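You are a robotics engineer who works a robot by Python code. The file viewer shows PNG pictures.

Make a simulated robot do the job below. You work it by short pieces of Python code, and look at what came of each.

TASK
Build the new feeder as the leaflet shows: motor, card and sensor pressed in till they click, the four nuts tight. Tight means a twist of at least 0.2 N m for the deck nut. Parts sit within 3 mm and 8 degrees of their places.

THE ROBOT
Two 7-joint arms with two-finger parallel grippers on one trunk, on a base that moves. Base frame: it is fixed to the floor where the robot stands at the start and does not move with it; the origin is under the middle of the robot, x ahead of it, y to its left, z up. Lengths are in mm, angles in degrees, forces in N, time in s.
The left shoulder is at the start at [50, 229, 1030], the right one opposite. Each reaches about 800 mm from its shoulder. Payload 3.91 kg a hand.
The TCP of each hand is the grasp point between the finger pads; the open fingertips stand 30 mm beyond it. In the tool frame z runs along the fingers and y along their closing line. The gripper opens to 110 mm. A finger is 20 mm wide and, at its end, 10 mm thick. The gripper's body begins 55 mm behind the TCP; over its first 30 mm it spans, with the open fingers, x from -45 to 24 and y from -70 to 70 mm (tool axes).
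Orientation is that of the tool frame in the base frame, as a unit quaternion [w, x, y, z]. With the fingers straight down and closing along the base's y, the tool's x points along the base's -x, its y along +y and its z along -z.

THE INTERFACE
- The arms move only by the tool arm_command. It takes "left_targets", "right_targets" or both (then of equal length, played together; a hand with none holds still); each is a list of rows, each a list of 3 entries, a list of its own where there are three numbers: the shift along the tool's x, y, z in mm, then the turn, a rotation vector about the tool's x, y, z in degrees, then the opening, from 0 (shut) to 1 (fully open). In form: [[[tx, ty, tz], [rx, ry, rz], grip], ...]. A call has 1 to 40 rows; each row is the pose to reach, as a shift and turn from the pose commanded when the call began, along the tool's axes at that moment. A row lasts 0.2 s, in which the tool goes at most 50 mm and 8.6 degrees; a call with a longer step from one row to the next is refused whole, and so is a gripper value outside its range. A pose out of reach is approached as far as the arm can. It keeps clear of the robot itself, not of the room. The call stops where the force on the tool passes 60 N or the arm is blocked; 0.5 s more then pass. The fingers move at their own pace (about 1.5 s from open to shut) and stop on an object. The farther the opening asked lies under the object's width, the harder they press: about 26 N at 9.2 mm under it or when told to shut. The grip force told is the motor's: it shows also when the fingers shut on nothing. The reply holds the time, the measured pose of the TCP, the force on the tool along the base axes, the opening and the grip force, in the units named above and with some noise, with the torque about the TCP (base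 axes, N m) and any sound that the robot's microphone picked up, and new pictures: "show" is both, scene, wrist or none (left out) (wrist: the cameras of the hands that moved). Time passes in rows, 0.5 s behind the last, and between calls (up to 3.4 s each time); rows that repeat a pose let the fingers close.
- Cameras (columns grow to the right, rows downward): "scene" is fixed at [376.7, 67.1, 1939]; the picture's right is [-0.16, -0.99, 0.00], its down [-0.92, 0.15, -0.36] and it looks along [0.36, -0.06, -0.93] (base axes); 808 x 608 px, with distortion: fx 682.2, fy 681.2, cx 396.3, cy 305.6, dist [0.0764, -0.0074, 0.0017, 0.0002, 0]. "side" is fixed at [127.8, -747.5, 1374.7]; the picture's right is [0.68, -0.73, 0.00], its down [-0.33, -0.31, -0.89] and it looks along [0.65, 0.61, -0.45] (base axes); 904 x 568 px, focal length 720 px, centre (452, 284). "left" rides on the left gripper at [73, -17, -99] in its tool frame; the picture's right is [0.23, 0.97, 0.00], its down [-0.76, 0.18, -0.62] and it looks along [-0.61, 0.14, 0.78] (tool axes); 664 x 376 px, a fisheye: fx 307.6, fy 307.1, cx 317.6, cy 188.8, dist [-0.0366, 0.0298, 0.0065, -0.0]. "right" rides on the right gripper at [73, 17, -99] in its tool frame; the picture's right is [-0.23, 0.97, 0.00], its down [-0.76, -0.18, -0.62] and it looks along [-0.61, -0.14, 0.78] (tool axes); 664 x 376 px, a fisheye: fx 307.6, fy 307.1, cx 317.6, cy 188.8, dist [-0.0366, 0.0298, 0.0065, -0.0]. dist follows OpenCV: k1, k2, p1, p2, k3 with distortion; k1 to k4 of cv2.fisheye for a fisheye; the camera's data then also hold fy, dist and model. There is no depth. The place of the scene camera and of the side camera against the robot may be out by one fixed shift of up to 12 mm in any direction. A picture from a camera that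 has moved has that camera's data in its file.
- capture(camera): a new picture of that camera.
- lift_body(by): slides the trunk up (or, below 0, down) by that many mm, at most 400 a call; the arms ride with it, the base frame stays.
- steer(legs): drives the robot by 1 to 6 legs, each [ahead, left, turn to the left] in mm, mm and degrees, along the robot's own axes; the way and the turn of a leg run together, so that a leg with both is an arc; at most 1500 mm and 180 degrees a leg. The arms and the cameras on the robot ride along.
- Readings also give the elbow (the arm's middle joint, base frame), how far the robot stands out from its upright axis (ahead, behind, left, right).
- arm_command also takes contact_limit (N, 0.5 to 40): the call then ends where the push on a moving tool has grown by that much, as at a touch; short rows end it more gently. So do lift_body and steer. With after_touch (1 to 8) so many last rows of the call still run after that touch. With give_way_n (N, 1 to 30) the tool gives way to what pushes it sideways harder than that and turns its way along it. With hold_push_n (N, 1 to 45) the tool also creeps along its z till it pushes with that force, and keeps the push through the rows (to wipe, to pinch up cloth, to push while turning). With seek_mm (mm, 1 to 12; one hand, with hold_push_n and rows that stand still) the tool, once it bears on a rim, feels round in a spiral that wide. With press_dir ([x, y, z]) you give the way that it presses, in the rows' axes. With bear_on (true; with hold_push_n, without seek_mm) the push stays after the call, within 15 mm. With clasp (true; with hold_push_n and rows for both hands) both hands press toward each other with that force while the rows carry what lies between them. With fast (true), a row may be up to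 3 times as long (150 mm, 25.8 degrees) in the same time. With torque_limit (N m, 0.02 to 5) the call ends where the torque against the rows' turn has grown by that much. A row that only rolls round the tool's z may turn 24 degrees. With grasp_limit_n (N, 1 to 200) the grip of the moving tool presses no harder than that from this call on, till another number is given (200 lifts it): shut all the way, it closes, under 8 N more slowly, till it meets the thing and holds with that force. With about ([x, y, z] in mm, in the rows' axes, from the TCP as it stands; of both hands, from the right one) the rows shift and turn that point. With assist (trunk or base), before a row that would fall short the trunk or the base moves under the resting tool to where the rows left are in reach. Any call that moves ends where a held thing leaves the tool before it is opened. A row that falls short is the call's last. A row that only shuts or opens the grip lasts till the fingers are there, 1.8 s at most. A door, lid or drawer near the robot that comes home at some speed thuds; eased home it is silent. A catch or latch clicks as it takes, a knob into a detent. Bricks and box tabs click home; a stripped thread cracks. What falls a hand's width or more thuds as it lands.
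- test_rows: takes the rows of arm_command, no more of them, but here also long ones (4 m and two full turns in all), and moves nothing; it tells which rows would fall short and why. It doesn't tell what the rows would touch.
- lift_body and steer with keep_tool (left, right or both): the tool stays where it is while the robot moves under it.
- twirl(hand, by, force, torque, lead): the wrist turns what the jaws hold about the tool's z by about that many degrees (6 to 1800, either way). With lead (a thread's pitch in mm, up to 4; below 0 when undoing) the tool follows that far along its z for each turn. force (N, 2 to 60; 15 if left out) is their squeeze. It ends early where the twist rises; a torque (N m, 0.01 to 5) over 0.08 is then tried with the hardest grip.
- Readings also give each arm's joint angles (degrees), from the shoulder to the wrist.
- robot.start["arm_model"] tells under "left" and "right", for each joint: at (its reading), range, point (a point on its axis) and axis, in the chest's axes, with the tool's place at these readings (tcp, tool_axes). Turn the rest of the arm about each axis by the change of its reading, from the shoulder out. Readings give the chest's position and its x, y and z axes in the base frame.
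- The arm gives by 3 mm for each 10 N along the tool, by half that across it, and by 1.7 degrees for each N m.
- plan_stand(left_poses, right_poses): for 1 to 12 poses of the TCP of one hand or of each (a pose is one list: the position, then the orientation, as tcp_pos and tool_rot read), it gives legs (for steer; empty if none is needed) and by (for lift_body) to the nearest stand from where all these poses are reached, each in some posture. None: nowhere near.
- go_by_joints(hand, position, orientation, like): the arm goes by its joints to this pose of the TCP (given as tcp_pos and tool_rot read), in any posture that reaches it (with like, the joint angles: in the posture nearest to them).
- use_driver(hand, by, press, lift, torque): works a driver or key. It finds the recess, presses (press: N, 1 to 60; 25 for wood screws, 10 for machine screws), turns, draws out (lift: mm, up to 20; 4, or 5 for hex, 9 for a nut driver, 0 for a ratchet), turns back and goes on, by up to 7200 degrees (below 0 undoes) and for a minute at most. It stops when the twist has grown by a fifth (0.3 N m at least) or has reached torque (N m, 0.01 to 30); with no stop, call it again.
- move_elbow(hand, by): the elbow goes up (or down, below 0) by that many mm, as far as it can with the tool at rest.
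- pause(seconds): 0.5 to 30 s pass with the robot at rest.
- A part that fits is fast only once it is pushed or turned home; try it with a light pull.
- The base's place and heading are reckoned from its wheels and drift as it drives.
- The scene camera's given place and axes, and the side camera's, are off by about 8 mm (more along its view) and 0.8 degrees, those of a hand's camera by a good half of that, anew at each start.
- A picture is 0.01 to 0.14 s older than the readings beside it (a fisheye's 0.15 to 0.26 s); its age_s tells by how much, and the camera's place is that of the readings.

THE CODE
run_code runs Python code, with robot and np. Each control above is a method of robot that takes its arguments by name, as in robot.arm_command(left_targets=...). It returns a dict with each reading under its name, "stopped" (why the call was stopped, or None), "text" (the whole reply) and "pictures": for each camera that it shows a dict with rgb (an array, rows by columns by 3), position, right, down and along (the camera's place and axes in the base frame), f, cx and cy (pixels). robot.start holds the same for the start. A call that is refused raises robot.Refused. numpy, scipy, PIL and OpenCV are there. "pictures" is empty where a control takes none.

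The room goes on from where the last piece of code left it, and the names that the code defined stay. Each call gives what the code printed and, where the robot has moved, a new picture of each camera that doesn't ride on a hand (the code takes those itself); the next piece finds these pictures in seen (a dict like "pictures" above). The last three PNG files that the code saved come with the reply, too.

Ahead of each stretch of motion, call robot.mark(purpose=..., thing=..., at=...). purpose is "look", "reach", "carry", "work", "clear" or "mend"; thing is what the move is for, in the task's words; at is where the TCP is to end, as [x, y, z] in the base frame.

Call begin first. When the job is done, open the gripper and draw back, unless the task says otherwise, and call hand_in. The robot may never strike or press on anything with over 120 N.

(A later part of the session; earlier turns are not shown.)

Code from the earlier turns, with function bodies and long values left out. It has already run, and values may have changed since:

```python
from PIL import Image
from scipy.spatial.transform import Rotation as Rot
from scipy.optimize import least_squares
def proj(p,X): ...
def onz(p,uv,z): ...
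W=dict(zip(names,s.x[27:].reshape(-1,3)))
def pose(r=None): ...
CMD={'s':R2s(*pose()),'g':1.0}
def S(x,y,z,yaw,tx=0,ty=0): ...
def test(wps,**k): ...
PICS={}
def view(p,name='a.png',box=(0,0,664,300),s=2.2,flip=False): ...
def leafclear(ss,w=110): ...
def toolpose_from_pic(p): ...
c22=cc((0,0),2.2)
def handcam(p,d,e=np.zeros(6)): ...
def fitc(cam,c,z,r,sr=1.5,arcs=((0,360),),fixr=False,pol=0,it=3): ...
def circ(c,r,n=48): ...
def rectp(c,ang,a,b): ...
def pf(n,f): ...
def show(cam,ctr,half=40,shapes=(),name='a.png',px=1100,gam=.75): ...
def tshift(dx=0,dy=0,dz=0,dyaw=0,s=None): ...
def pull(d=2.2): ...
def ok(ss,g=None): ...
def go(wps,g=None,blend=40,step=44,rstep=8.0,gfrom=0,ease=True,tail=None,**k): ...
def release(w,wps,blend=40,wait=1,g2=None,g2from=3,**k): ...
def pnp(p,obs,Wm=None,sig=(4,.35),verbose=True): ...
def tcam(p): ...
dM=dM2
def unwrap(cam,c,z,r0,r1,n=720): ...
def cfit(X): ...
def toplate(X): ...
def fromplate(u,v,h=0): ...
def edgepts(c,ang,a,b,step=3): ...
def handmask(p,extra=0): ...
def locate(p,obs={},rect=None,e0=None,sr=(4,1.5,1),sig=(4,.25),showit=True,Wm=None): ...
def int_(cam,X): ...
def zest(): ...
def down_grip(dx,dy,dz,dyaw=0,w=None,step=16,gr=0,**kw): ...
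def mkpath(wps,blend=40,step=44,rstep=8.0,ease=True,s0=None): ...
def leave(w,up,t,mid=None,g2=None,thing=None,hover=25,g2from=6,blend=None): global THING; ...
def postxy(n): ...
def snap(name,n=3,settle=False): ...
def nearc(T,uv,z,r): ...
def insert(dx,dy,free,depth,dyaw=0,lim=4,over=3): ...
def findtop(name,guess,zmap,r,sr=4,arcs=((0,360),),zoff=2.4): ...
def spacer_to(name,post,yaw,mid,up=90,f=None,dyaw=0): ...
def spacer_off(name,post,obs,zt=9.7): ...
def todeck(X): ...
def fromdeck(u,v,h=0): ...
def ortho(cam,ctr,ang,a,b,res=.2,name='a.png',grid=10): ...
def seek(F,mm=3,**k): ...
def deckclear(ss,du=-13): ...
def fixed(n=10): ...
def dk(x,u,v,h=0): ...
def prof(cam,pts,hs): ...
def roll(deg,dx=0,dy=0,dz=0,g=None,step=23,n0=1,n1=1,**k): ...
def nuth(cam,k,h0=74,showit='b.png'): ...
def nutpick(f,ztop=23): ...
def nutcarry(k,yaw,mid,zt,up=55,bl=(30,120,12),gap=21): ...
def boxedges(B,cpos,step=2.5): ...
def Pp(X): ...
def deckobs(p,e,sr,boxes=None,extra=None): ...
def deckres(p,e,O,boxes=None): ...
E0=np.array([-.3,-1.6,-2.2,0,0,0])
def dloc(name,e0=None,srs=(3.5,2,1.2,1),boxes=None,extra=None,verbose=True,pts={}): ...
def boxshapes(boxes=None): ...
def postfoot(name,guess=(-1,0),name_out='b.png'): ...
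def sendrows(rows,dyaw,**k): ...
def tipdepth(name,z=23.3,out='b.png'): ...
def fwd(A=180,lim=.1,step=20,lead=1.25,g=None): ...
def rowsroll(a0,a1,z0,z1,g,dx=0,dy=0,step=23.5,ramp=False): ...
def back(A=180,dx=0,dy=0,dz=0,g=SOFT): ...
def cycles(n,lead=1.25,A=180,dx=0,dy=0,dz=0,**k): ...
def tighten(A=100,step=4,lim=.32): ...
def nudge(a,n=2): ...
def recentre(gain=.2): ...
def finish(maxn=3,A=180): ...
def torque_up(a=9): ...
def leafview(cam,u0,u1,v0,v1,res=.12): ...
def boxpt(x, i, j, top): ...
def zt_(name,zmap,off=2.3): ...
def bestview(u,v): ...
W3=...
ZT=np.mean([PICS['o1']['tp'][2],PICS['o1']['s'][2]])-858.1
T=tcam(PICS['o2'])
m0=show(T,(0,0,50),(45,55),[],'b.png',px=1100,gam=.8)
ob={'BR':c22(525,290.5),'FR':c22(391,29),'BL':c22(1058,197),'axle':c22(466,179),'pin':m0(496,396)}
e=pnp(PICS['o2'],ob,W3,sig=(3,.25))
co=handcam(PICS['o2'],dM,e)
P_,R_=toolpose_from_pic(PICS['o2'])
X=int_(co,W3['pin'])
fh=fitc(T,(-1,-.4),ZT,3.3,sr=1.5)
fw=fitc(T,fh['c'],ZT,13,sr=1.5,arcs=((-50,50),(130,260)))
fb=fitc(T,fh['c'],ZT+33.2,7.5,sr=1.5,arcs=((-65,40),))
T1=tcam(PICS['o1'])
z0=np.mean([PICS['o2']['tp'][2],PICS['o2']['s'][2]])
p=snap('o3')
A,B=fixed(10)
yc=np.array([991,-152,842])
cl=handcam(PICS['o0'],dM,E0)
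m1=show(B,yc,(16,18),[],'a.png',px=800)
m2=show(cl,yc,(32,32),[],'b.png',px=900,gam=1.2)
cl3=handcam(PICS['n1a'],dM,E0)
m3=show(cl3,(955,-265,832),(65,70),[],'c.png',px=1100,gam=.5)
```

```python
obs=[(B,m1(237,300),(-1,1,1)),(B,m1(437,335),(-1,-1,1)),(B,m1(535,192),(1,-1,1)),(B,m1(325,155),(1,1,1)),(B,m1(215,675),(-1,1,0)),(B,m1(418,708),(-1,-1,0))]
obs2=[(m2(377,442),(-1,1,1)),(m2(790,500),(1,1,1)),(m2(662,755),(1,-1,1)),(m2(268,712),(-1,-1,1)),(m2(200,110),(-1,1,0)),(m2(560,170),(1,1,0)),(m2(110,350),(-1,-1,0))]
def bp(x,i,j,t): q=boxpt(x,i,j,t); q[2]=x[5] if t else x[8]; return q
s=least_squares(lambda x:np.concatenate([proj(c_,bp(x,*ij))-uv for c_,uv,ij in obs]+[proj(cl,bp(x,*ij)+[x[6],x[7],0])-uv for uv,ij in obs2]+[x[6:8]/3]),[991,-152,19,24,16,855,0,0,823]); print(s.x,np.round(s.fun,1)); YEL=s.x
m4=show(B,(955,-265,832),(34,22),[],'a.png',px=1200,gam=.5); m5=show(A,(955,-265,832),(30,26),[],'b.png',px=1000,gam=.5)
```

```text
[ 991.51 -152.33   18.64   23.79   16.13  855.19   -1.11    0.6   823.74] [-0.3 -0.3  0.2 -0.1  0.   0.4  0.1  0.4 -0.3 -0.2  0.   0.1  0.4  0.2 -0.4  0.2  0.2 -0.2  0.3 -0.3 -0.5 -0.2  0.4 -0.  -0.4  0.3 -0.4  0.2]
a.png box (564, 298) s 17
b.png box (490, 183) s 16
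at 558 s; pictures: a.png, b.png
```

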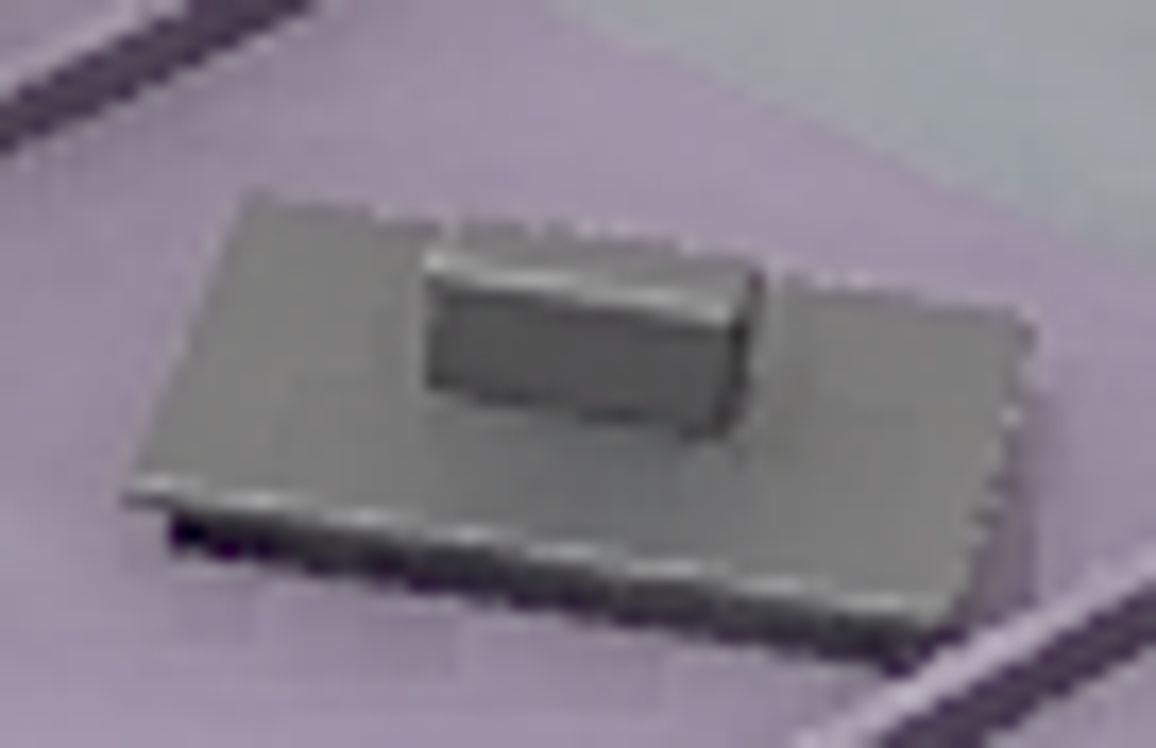

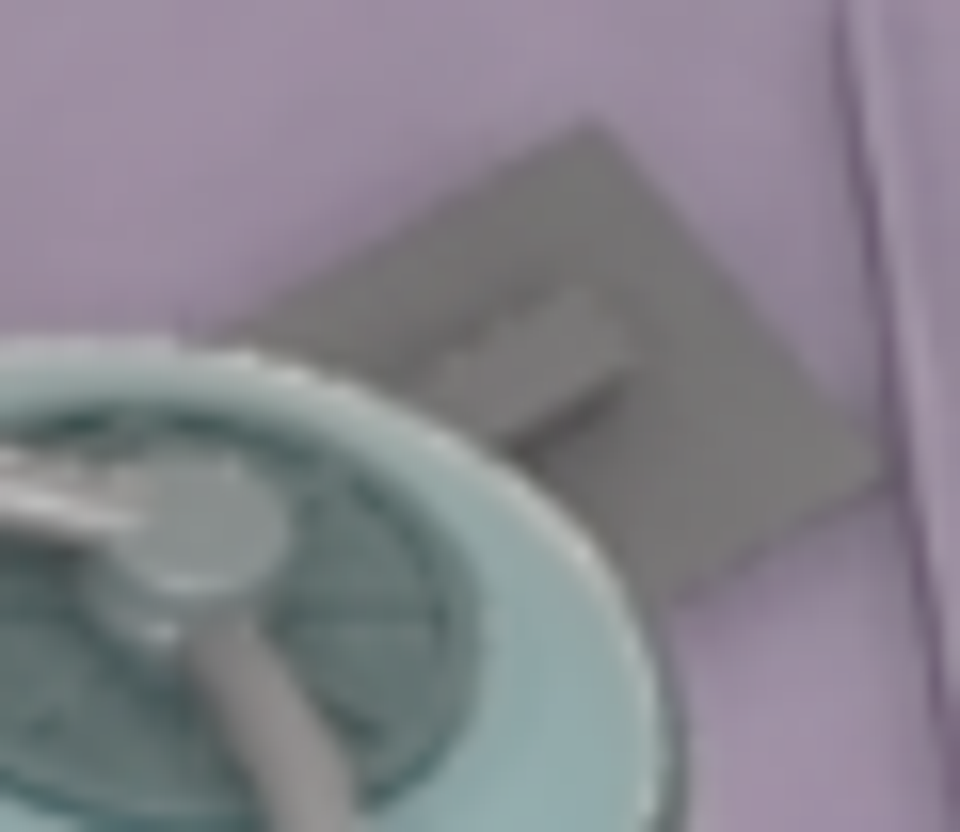

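```python
def lp(x,i,j,kind):
    a,b,z={'p':(x[3],x[4],x[5]),'h':(x[6],x[7],x[8]),'f':(x[6],x[7],x[5])}[kind]; return boxpt([x[0],x[1],x[2],a,b,z],i,j,1)
o1_=[(B,m4(125,490),(-1,-1,'p')),(B,m4(247,192),(-1,1,'p')),(B,m4(1040,318),(1,1,'p')),(B,m4(945,615),(1,-1,'p')),(B,m4(423,270),(-1,-1,'h')),(B,m4(735,318),(1,-1,'h')),(B,m4(768,268),(1,1,'h')),(B,m4(428,390),(-1,-1,'f')),(B,m4(728,438),(1,-1,'f')),(A,m5(595,118),(1,1,'p')),(A,m5(890,468),(1,-1,'p'))]
o2_=[(m3(70,407),(-1,-1,'p')),(m3(530,80),(-1,1,'p')),(m3(747,567),(1,1,'p')),(m3(355,838),(1,-1,'p')),(m3(412,503),(-1,-1,'h')),(m3(503,445),(-1,1,'h')),(m3(592,622),(1,1,'h')),(m3(505,685),(1,-1,'h')),(m3(368,440),(-1,-1,'f')),(m3(452,385),(-1,1,'f'))]
s=least_squares(lambda x:np.concatenate([proj(c_,lp(x,*ij))-uv for c_,uv,ij in o1_]+[proj(cl3,lp(x,*ij)+[x[9],x[10],0])-uv for uv,ij in o2_]+[x[9:11]/3]),[955,-265,-60,72,56,831,28,12,843,0,0]); print(s.x,np.round(s.fun,1)); LID=s.x
t=S(YEL[0]+.3,YEL[1]+2.5,YEL[5]+2.3+55,YEL[2]); c=CMD['s']
wp=[c+[0,0,32,0,0,0],S(880,0,966,2),t+[0,0,26,0,0,0],t]; bl=[12,60,24]; ss=mkpath(wp,bl); test(wp,blend=bl); print(leafclear(ss,34),np.round(ss[:8,:3]))
```

```text
[ 954.21 -265.53  -66.98   71.73   56.2   831.87   26.61   10.83  845.04    0.42    0.61] [-0.1 -0.5 -0.2 -0.2 -0.3 -0.3  0.1  0.1  0.8  0.1  0.2  0.1 -0.6 -0.3 -0.2  0.6 -0.2  0.6 -0.  -0.6  0.1  0.1  0.3  0.3  0.9  0.3  0.6  1.   0.7 -0.4  0.1
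  0.7 -0.1  0.2 -0.5  0.1 -0.  -0.8 -1.1 -0.4 -1.  -1.   0.1  0.2]
14 rows: every row is in reach
68.1 [[856. 155. 944.]
 [858. 142. 965.]
 [864. 102. 965.]
 [871.  62. 966.]
 [879.  23. 965.]
 [895. -14. 962.]
 [916. -48. 957.]
 [940. -80. 951.]]
at 558 s; pictures: scene, side
```

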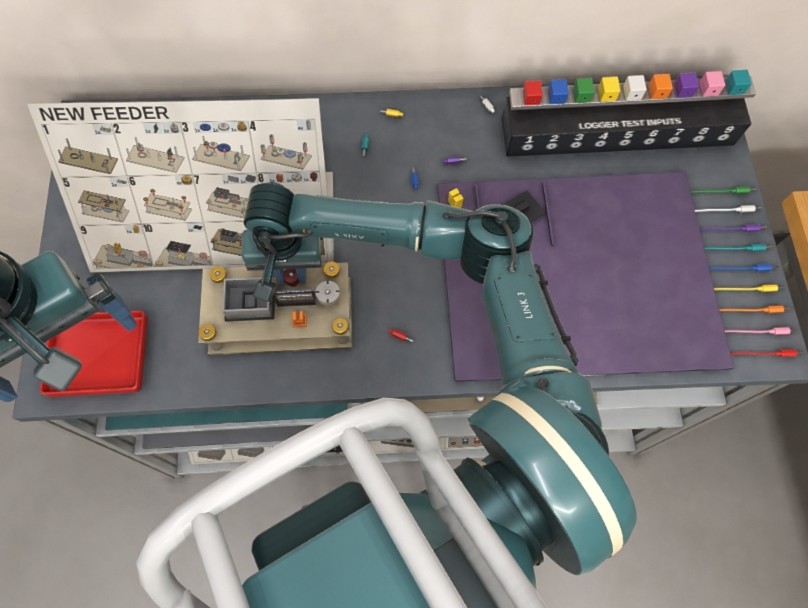

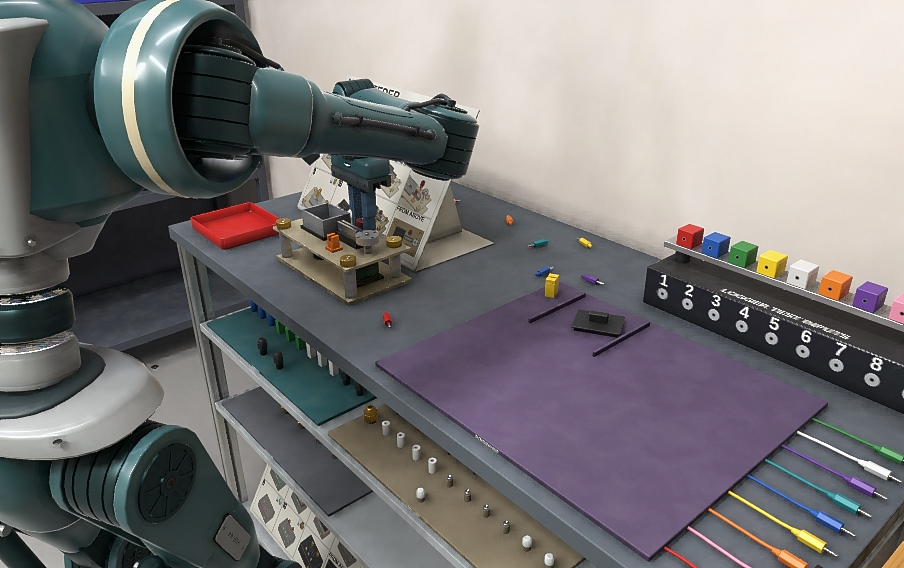

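```python
wp=[c+[0,0,46,0,0,0],S(880,0,978,2),t+[0,0,26,0,0,0],t]; bl=[12,60,24]; ss=mkpath(wp,bl); print(np.round(ss[:4,:3],1))
assert np.linalg.norm(ss[1,:2]-c[:2])<2.5 and ss[1,2]>957
robot.mark(purpose='clear',thing='roller',at=(c[:3]+[0,0,46]).tolist()); THING='yellow block'; robot.mark(purpose='reach',thing=THING,at=t[:3].tolist())
r=release(32,wp,blend=bl,g2=28,g2from=6)
p=snap('y0',settle=True); view(p,'a.png')
T=tcam(PICS['y0']); z=zt_('y0',YEL[5]); m0=show(T,(0,0,z+8),(38,42),[rectp((0,0,z),0,24,16)],'b.png',px=1000,gam=1); print(z)
```

```text
[[856.5 155.3 944.4]
 [856.8 153.3 974.7]
 [862.9 112.9 978.7]
 [869.2  71.2 978.4]]
t=561.0 P=[ 991.5 -149.1  909.5] yaw=18.6 tilt=[-0.28  0.3 ] F=[-1.  0.  0.] T=[ 0.01 -0.01  0.03] w=28.2 gf=0.0 q=[  65   57  -72   60  -99   80 -172] cz=1227.8 right joints allow a turn about the tool's z of: [340.0, 0.0]
y0 pic [ 992.34 -148.    912.23   18.64    0.47    0.26] -cmd [ 0.53  1.82 -0.26  0.  ] -read [0.94 0.9  2.43]
b.png box (274, 70) s 11
54.15130706987232
at 562 s; pictures: scene, side, a.png, b.png
```

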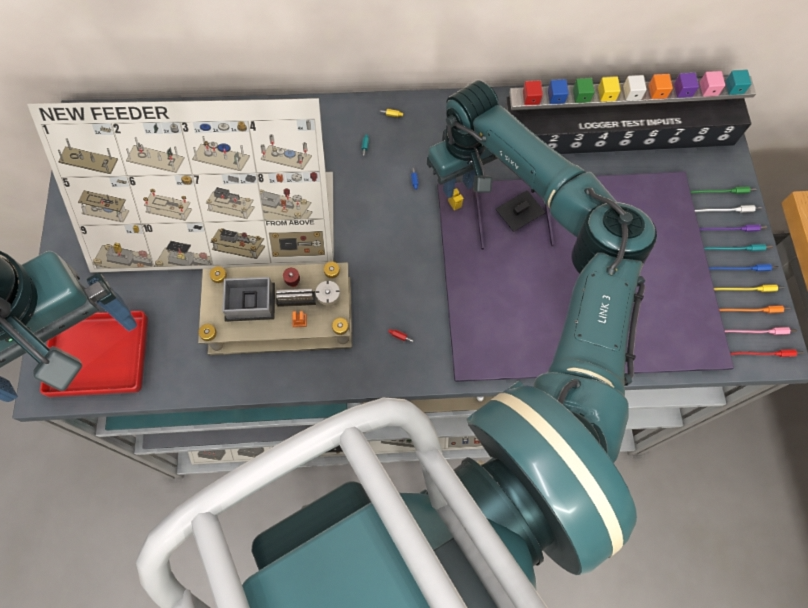

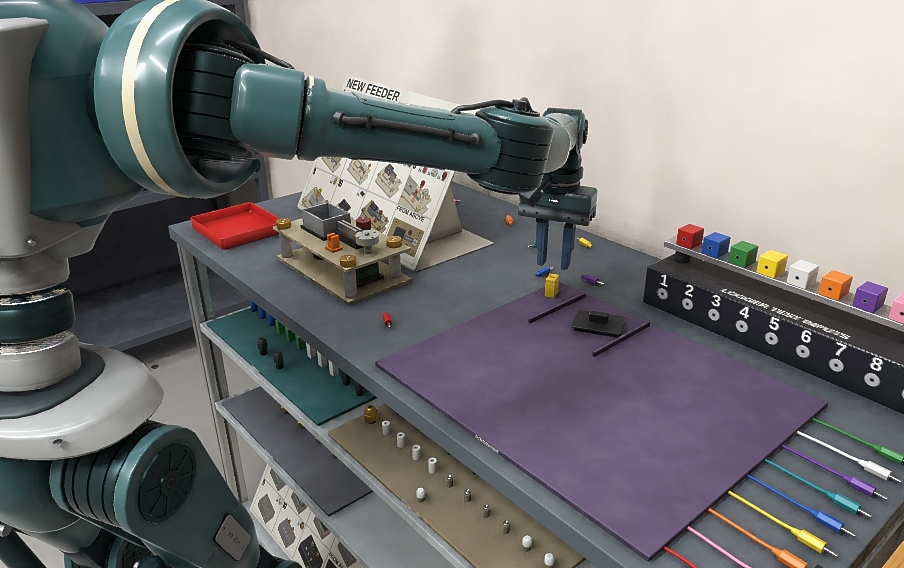

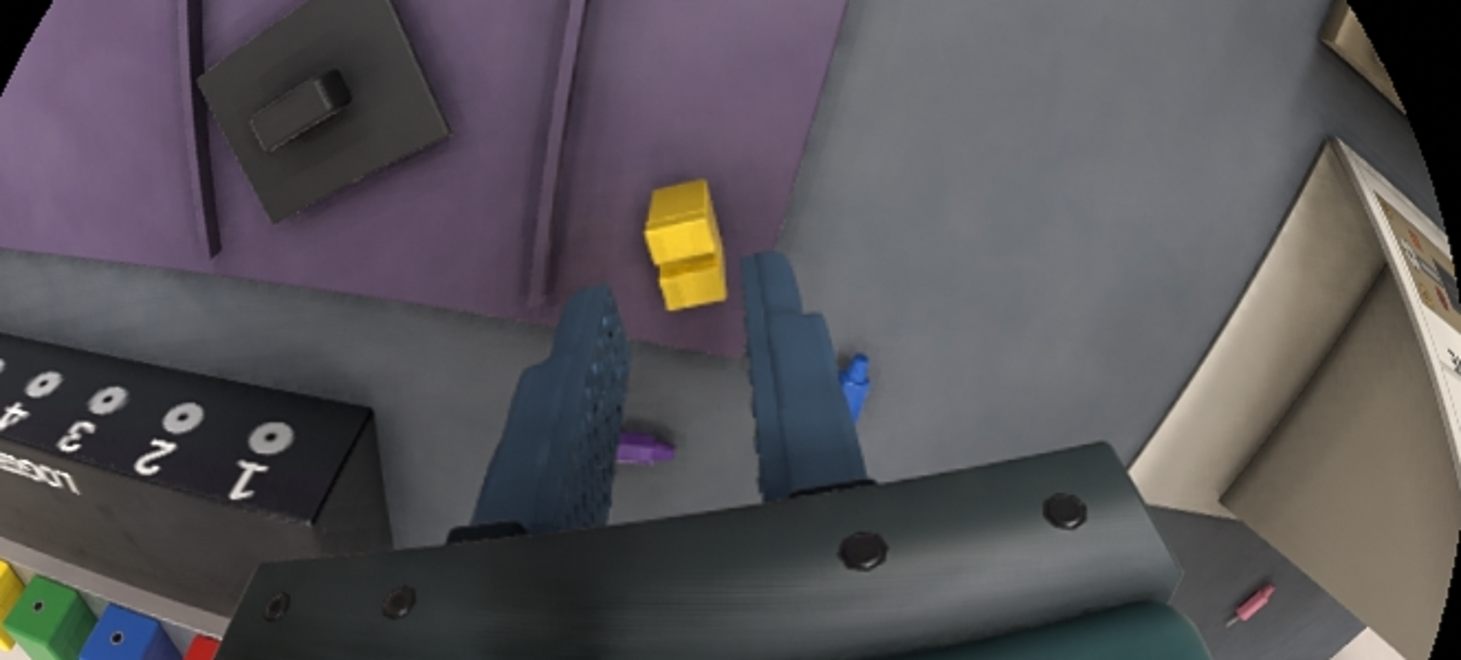

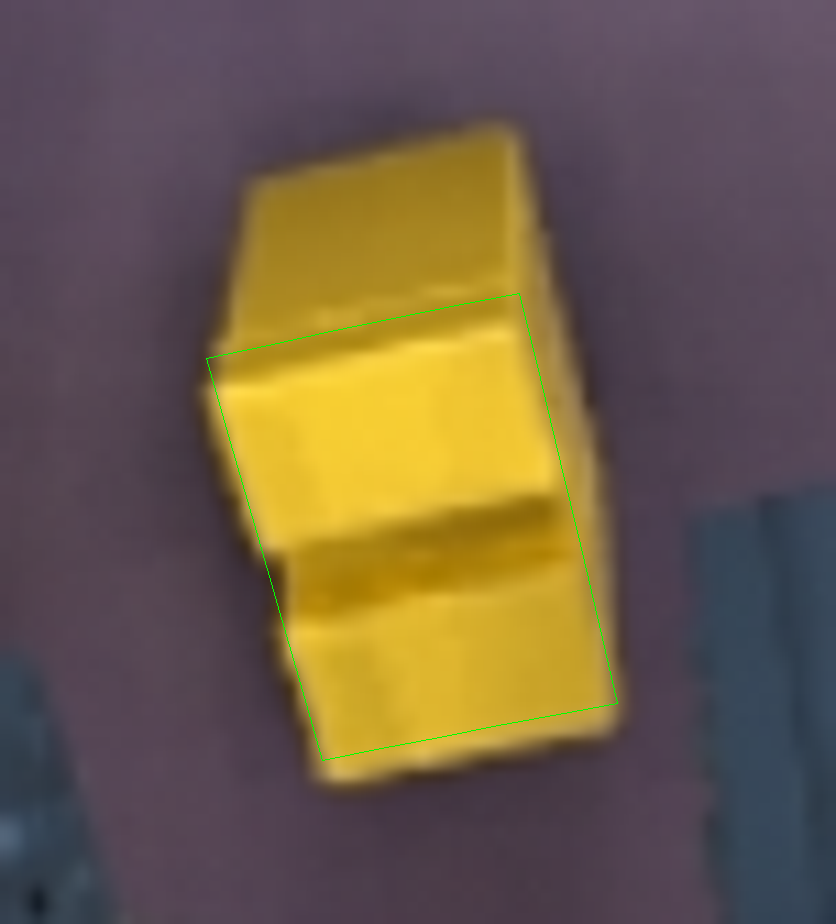

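```python
import inspect
r=down_grip(-0.6,-0.1,38)
print(r['text'][:900])
snap('y1',settle=True)
print(pose())
T=tcam(PICS['y1']); m0=show(T,(-1.2,-0.45,25),(110,90),[],'b.png',1100)
```

```text
t=563.3 P=[ 993.  -149.3  874.1] yaw=18.9 tilt=[0.08 0.24] F=[-0.1 -0.1  0.1] T=[-0.02 -0.05  0.02] w=15.5 gf=17.9 q=[  69   56  -87   56  -92   71 -173] cz=1227.6 right joints allow a turn about the tool's z of: [340.0, 0.0]
time: 563.3
left_tcp_pos: [633.6, 340.1, 1314.3]
left_tool_rot: [-0.001, -0.224, 0.975, -0.001]
left_contact_force: [0.5, 0.0, -0.3]
left_wrist_torque: [0.04, -0.04, 0.02]
left_grip_width: 110.0
left_grasp_force: 0.1
left_joint angles: [118.5, 26.8, -76.5, 88.3, -62.8, 115.2, -109.1]
left_elbow: [431.6, 518.9, 1368.3]
right_tcp_pos: [993.0, -149.3, 874.1]
right_tool_rot: [0.001, -0.164, 0.987, 0.002]
right_contact_force: [-0.1, -0.1, 0.1]
right_wrist_torque: [-0.02, -0.05, 0.02]
right_grip_width: 15.5
right_grasp_force: 17.9
right_joint angles: [69.0, 55.8, -87.1, 56.0, -91.5, 71.2, -172.9]
right_elbow: [725.6, -257.9, 1158.0]
right joints allow a turn about the tool's z of: [340.0, 0.0]
trunk travel left (down, up): [-448.0, 55.0]
robot x, y, heading: [319.1, 71.6, 25.7]
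stands out: [560.0, 295.0, 419.0, 552.0]
chest position: [315.3, 71.1, 1227.6]
chest axes: [[0.9003, 0.4352, -0.0001]
y1 pic [ 992.25 -149.91  873.4    18.66    0.34   -0.04] -cmd [-0.16 -0.18 -1.08  0.01] -read [-0.65 -0.61 -0.7 ]
(array([ 992.9, -149.3,  874.1]), array([[-0.95, -0.32,  0.  ],
       [-0.32,  0.95,  0.  ],
       [-0.  ,  0.  , -1.  ]]))
b.png box (200, 57) s 5
at 564 s; pictures: scene, side, b.png
```

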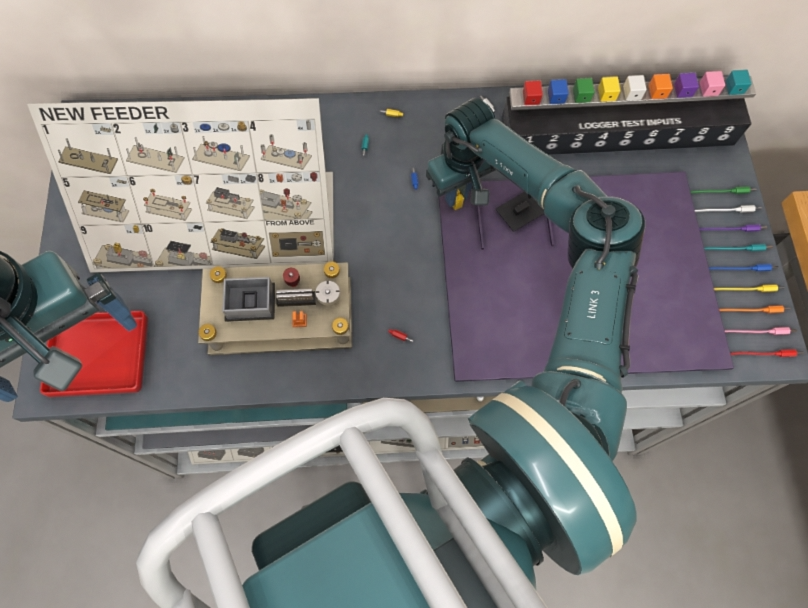

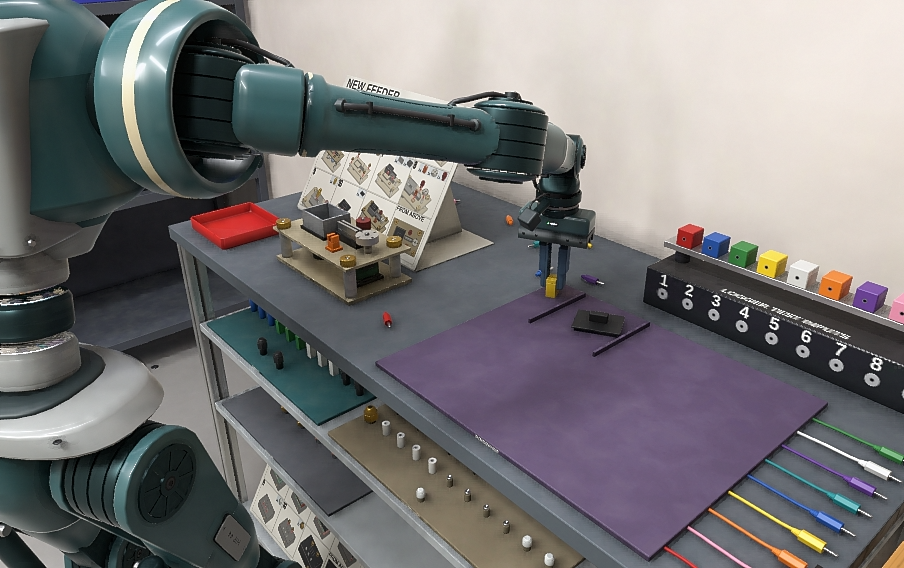

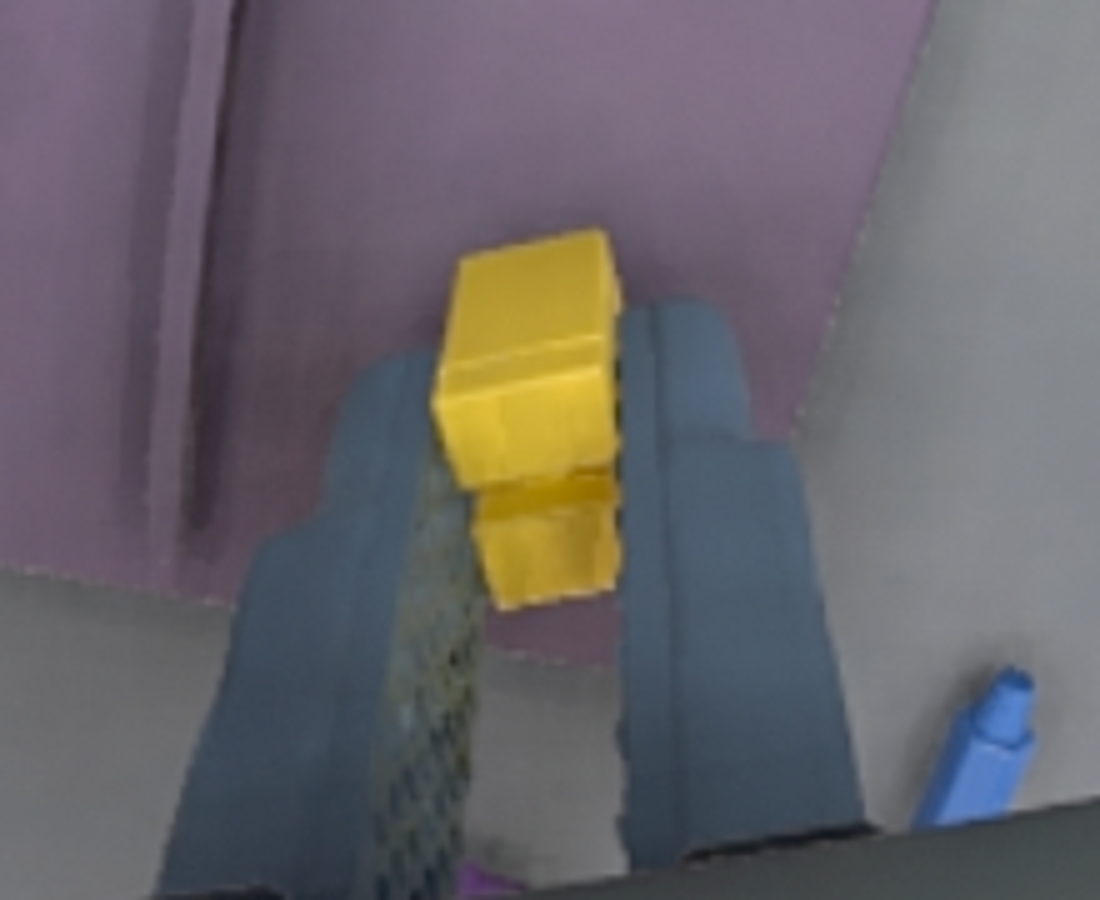

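```python
ZT=16.25
for uv in [(433,403),(617,362),(617,588),(500,610)]: print('top',onz(T,m0(*uv),ZT))
for zb in (47.8,48.8):
  for uv in [(461,257),(603,229)]: print('bot',zb,onz(T,m0(*uv),zb))
H=fromplate(41.3,0.1); print(H)
t=np.array([H[0]+.2,H[1]+2.2,952,-6.72,0,0])
c=CMD['s']
wp=[c+[0,0,45,-3,0,0],np.array([880,10,985,6,0,0]),np.array([t[0],t[1],992,-6.72,0,0]),t]
test(wp,blend=[30,150,25])
ss=mkpath(wp,blend=[30,150,25]); print(np.round(ss,1)); print(leafclear(ss,16))
```

```text
top [11.   -7.98 16.25]
top [11.42  8.79 16.25]
top [-12.54   3.64  16.25]
top [-12.69  -8.    16.25]
bot 47.8 [11.23 -7.95 47.8 ]
bot 47.8 [11.04  7.46 47.8 ]
bot 48.8 [10.81 -8.14 48.8 ]
bot 48.8 [10.63  7.37 48.8 ]
[832.04 226.72 824.56]
16 rows: every row is in reach
[[ 992.4 -149.7  886.1   17.9    0.     0. ]
 [ 987.9 -143.3  915.3   15.7    0.     0. ]
 [ 966.6 -113.   934.5   13.4    0.     0. ]
 [ 943.4  -80.1  948.    11.4    0.     0. ]
 [ 920.9  -46.5  961.     9.4    0.     0. ]
 [ 900.9  -10.5  971.5    7.3    0.     0. ]
 [ 884.    27.6  979.5    5.     0.     0. ]
 [ 869.9   67.3  985.     2.7    0.     0. ]
 [ 858.7  108.1  988.     0.3    0.     0. ]
 [ 849.6  149.5  989.5   -2.1    0.     0. ]
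 [ 840.5  191.   990.8   -4.5    0.     0. ]
 [ 833.6  222.9  985.5   -6.4    0.     0. ]
 [ 832.2  228.9  965.8   -6.7    0.     0. ]
 [ 832.2  228.9  955.2   -6.7    0.     0. ]
 [ 832.2  228.9  952.2   -6.7    0.     0. ]
 [ 832.2  228.9  952.    -6.7    0.     0. ]]
66.4
at 564 s; pictures: scene, side
```

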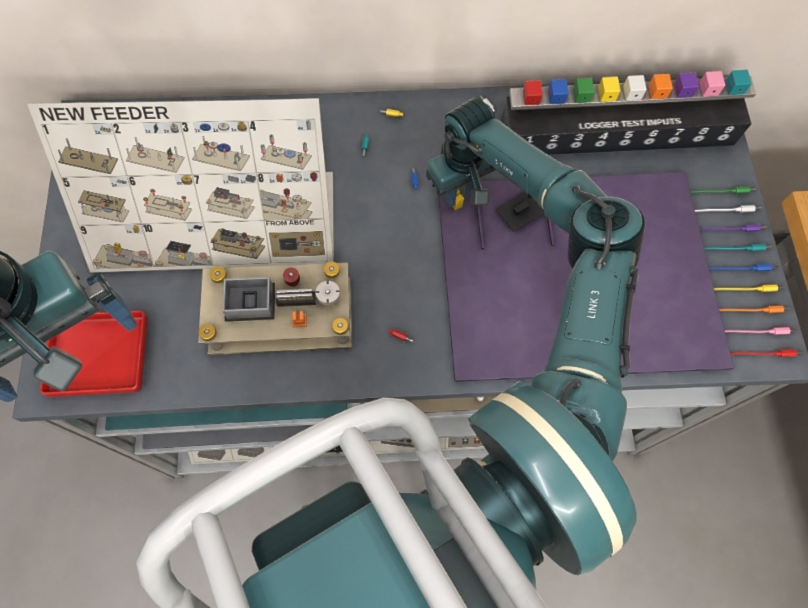

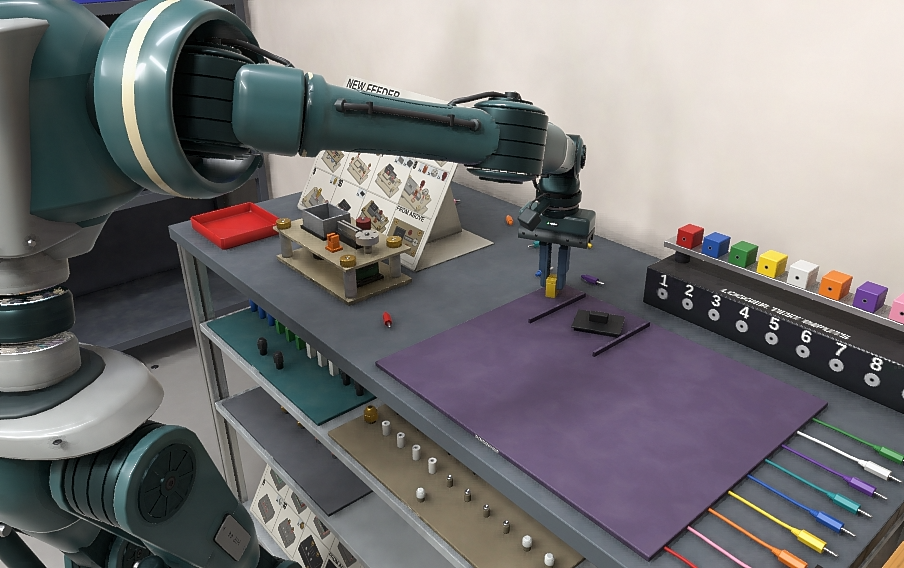

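```python
t=tshift(0.9,0.25,s=np.array([H[0]+.2,H[1]+2.2,951,-6.72,0,0]))
wp=[c+[0,0,45,-3,0,0],np.array([880,10,985,6,0,0]),np.array([t[0],t[1],995,-6.72,0,0]),t]
robot.mark(purpose='carry',thing='yellow block',at=t[:3].tolist())
r=go(wp,blend=[30,150,22])
snap('y2',settle=True)
T=tcam(PICS['y2']); m0=show(T,(-1.2,-0.45,45),(110,90),[],'b.png',1100)
Image.fromarray(PICS['y2']['rgb']).resize((1328,752),Image.BICUBIC).save('a.png')
```

```text
t=567.2 P=[831.6 230.4 949.3] yaw=-6.7 tilt=[-0.11  0.01] F=[-0.7 -0.6 -0.4] T=[ 0.05 -0.01  0.01] w=15.5 gf=26.3 q=[  78   19  -87   73 -101   86  -94] cz=1229.6 right joints allow a turn about the tool's z of: [270.0, -80.0]
y2 pic [832.86 230.4  950.72  -6.57   0.11   0.18] -cmd [ 1.48  1.12 -0.28  0.15] -read [ 1.36 -0.1   1.32]
b.png box (201, 38) s 5
at 568 s; pictures: scene, side, b.png, a.png
```

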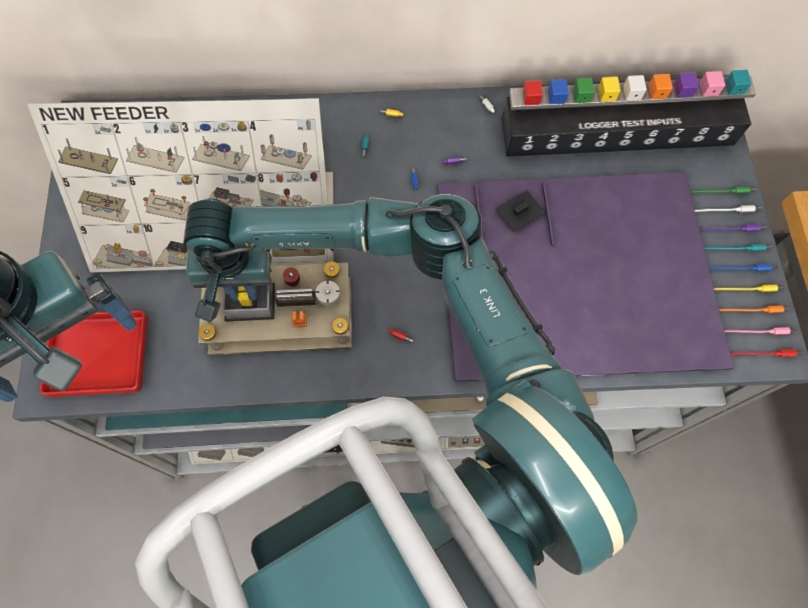

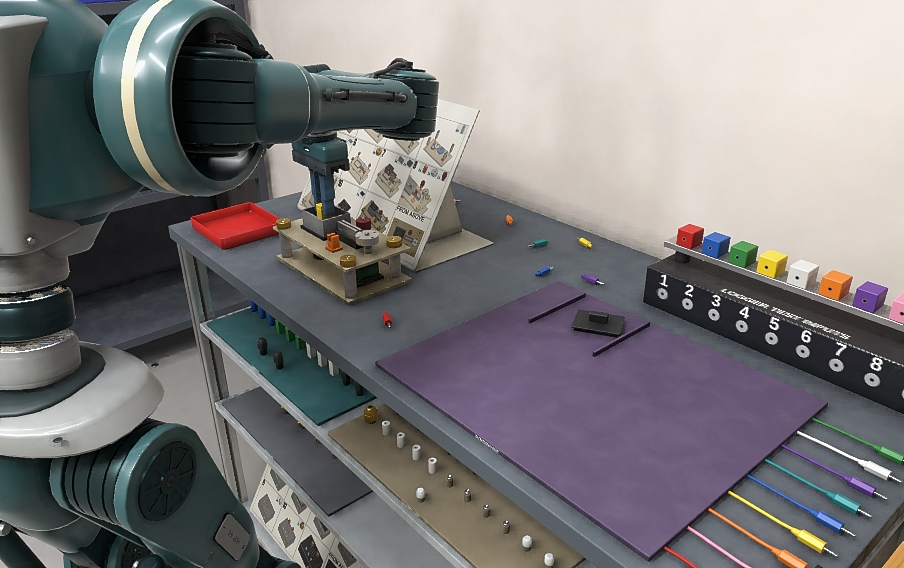

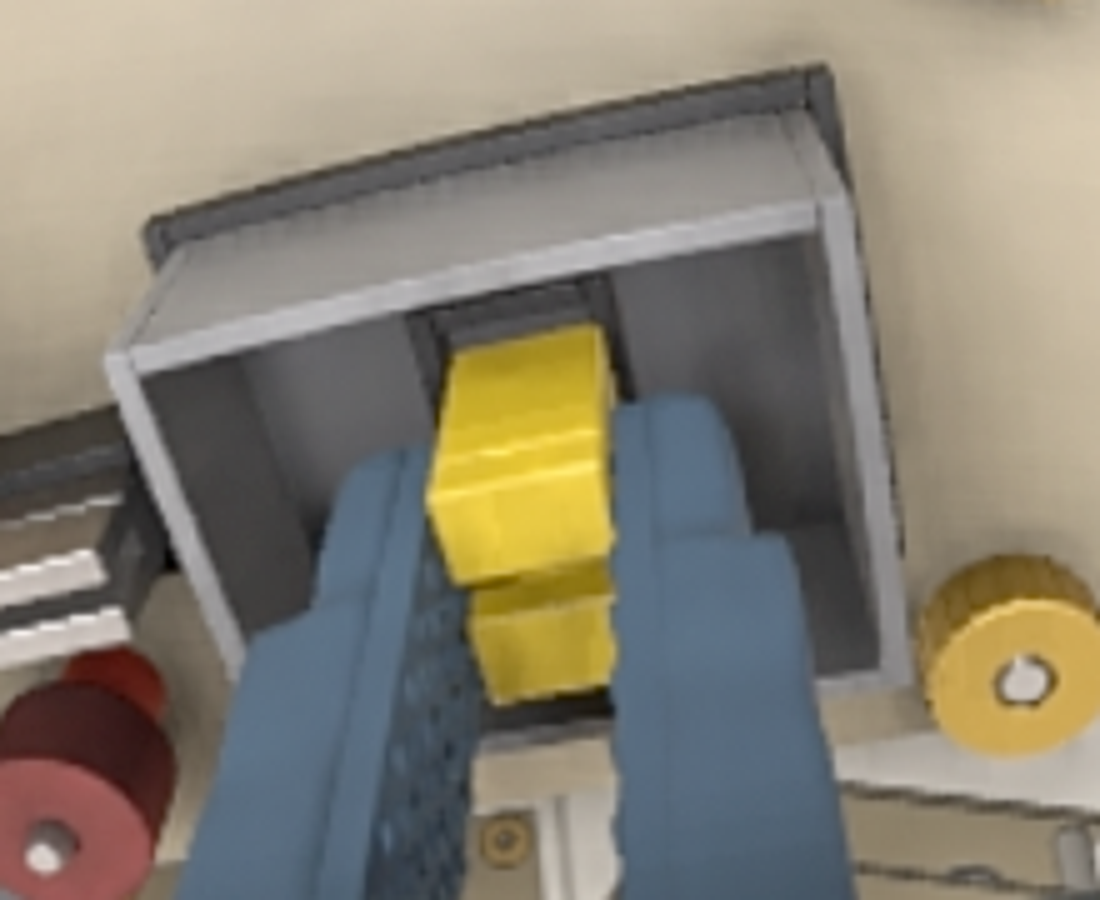

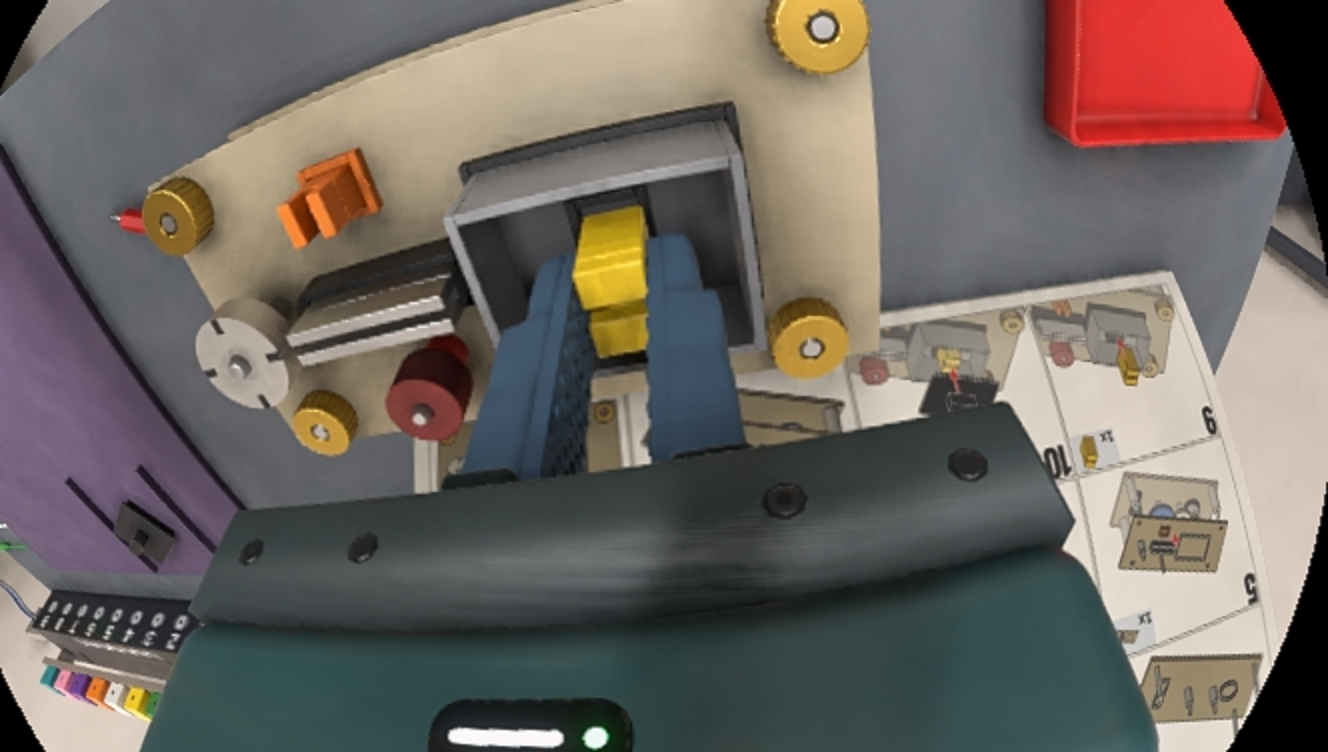

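```python
for z in (27,28,29,30):
    P=np.array([onz(T,m0(*uv),z) for uv in [(104,352),(850,194),(912,687)]]); print(z,P[:,:2].round(2).tolist(), np.linalg.norm(P[0]-P[1]).round(2), np.linalg.norm(P[1]-P[2]).round(2),'ctr',((P[0]+P[2])/2).round(2))
    P=np.array([onz(T,m0(*uv),z) for uv in [(137,375),(818,232),(880,667)]]); print('  in',P[:,:2].round(2).tolist(), np.linalg.norm(P[0]-P[1]).round(2), np.linalg.norm(P[1]-P[2]).round(2),'ctr',((P[0]+P[2])/2).round(2))
m1=show(T,(11,0,52),(30,22),[],'b.png',1200,gam=.55)
```

```text
27 [[28.43, -36.41], [27.71, 33.76], [-27.5, 33.14]] 70.17 55.21 ctr [ 0.47 -1.63 27.  ]
  in [[25.24, -34.1], [24.61, 30.39], [-24.16, 30.01]] 64.49 48.77 ctr [ 0.54 -2.05 27.  ]
28 [[28.09, -36.85], [27.36, 33.86], [-28.27, 33.23]] 70.72 55.63 ctr [-0.09 -1.81 28.  ]
  in [[24.87, -34.52], [24.23, 30.46], [-24.91, 30.07]] 64.98 49.15 ctr [-0.02 -2.22 28.  ]
29 [[27.74, -37.3], [27.01, 33.96], [-29.05, 33.33]] 71.26 56.06 ctr [-0.65 -1.98 29.  ]
  in [[24.5, -34.95], [23.86, 30.53], [-25.66, 30.14]] 65.48 49.52 ctr [-0.58 -2.4  29.  ]
30 [[27.4, -37.74], [26.65, 34.06], [-29.83, 33.42]] 71.8 56.49 ctr [-1.22 -2.16 30.  ]
  in [[24.13, -35.38], [23.48, 30.6], [-26.41, 30.21]] 65.98 49.9 ctr [-1.14 -2.58 30.  ]
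b.png box (277, 80) s 20
at 568 s; pictures: b.png
```

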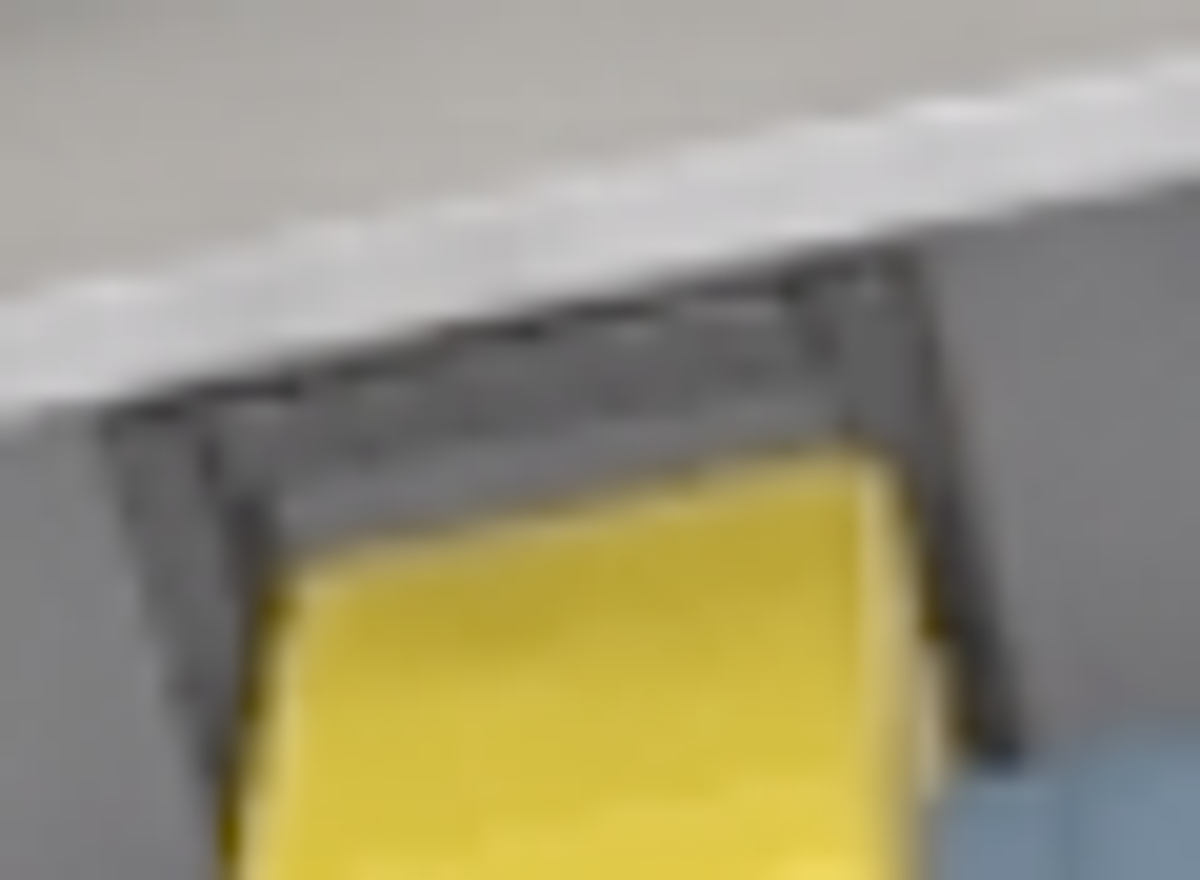

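```python
for z in (54,55,56,57):
    P=np.array([onz(T,m1(*uv),z) for uv in [(103,432),(918,262),(232,500),(835,372),(1025,750),(215,785)]]); print(z,P[:,:2].round(2).tolist())
for z in (47.5,48.5): print('blk',z,np.array([onz(T,m1(*uv),z) for uv in [(280,575),(885,448)]])[:,:2].round(2).tolist())
def rc(cx,cy,a,b,z,ang=0): return rectp(np.array([cx,cy,z]),ang,a,b)
p=PICS['y2']
Tb=tcam(p)
for nm,uv,z in [('BLnut',(812/2,347/2),None),('FL',(822/2,28/2),None),('FR',(168/2,224/2),None),('BR',(320/2,432/2),None),('pin',(420/2,417/2),None),('axle',(238/2,370/2),None)]: pass
print({k:np.round(v,1) for k,v in W3.items()})
```

```text
54 [[14.07, -13.49], [13.93, 9.33], [11.21, -10.58], [11.22, 6.43], [-1.24, 9.09], [2.75, -13.39]]
55 [[13.69, -13.71], [13.56, 9.25], [10.82, -10.78], [10.83, 6.34], [-1.71, 9.02], [2.3, -13.61]]
56 [[13.31, -13.93], [13.18, 9.18], [10.42, -10.98], [10.43, 6.24], [-2.19, 8.94], [1.85, -13.83]]
57 [[12.93, -14.15], [12.8, 9.1], [10.03, -11.18], [10.04, 6.15], [-2.66, 8.86], [1.4, -14.06]]
blk 47.5 [[11.35, -8.59], [11.37, 7.84]]
blk 48.5 [[10.94, -8.79], [10.96, 7.75]]
{'FR': array([765.4,  87.3, 894.8]), 'BR': array([866.2,  87.6, 894.8]), 'FL': array([789.7, 296. , 894.8]), 'BL': array([887.7, 272.5, 894.8]), 'axle': array([816.9,  98.2, 918.8]), 'pin': array([855.8, 152.1, 918.8])}
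at 568 s; pictures: none, as the robot has not moved
```

```python
tt=tshift(-0.3,-1.8,-15); robot.mark(purpose='carry',thing='yellow block',at=tt[:3].tolist())
insert(-0.3,-1.8,5.0,15,dyaw=-0.4,lim=4,over=3)
snap('y3',settle=True)
T=tcam(PICS['y3']); m0=show(T,(-1.2,-0.45,35),(110,90),[],'b.png',1100)
```

```text
t=569.8 P=[832.2 227.7 936.9] yaw=-7.5 tilt=[ 0.23 -0.01] F=[-0.4  0.3  0.7] T=[-0.01 -0.01  0.04] w=15.5 gf=26.2 q=[  76   19  -88   73 -102   84  -93] cz=1229.6 right joints allow a turn about the tool's z of: [270.0, -80.0] stopped in row 7 (right hand): the force on the tool changed by as much as was asked; the commanded pose now lies on the row's line, as far along as the tool got
STOPPED stopped in row 7 (right hand): the force on the tool changed by as much as was asked; the commanded pose now lies on the row's line, as far along as the tool got
sank 14.1 of 15
y3 pic [832.73 228.17 937.6   -7.43   0.08  -0.03] -cmd [ 0.53  0.47  0.7  -0.31] -read [0.53 0.57 0.7 ]
b.png box (200, 47) s 5
at 570 s; pictures: scene, side, b.png
```

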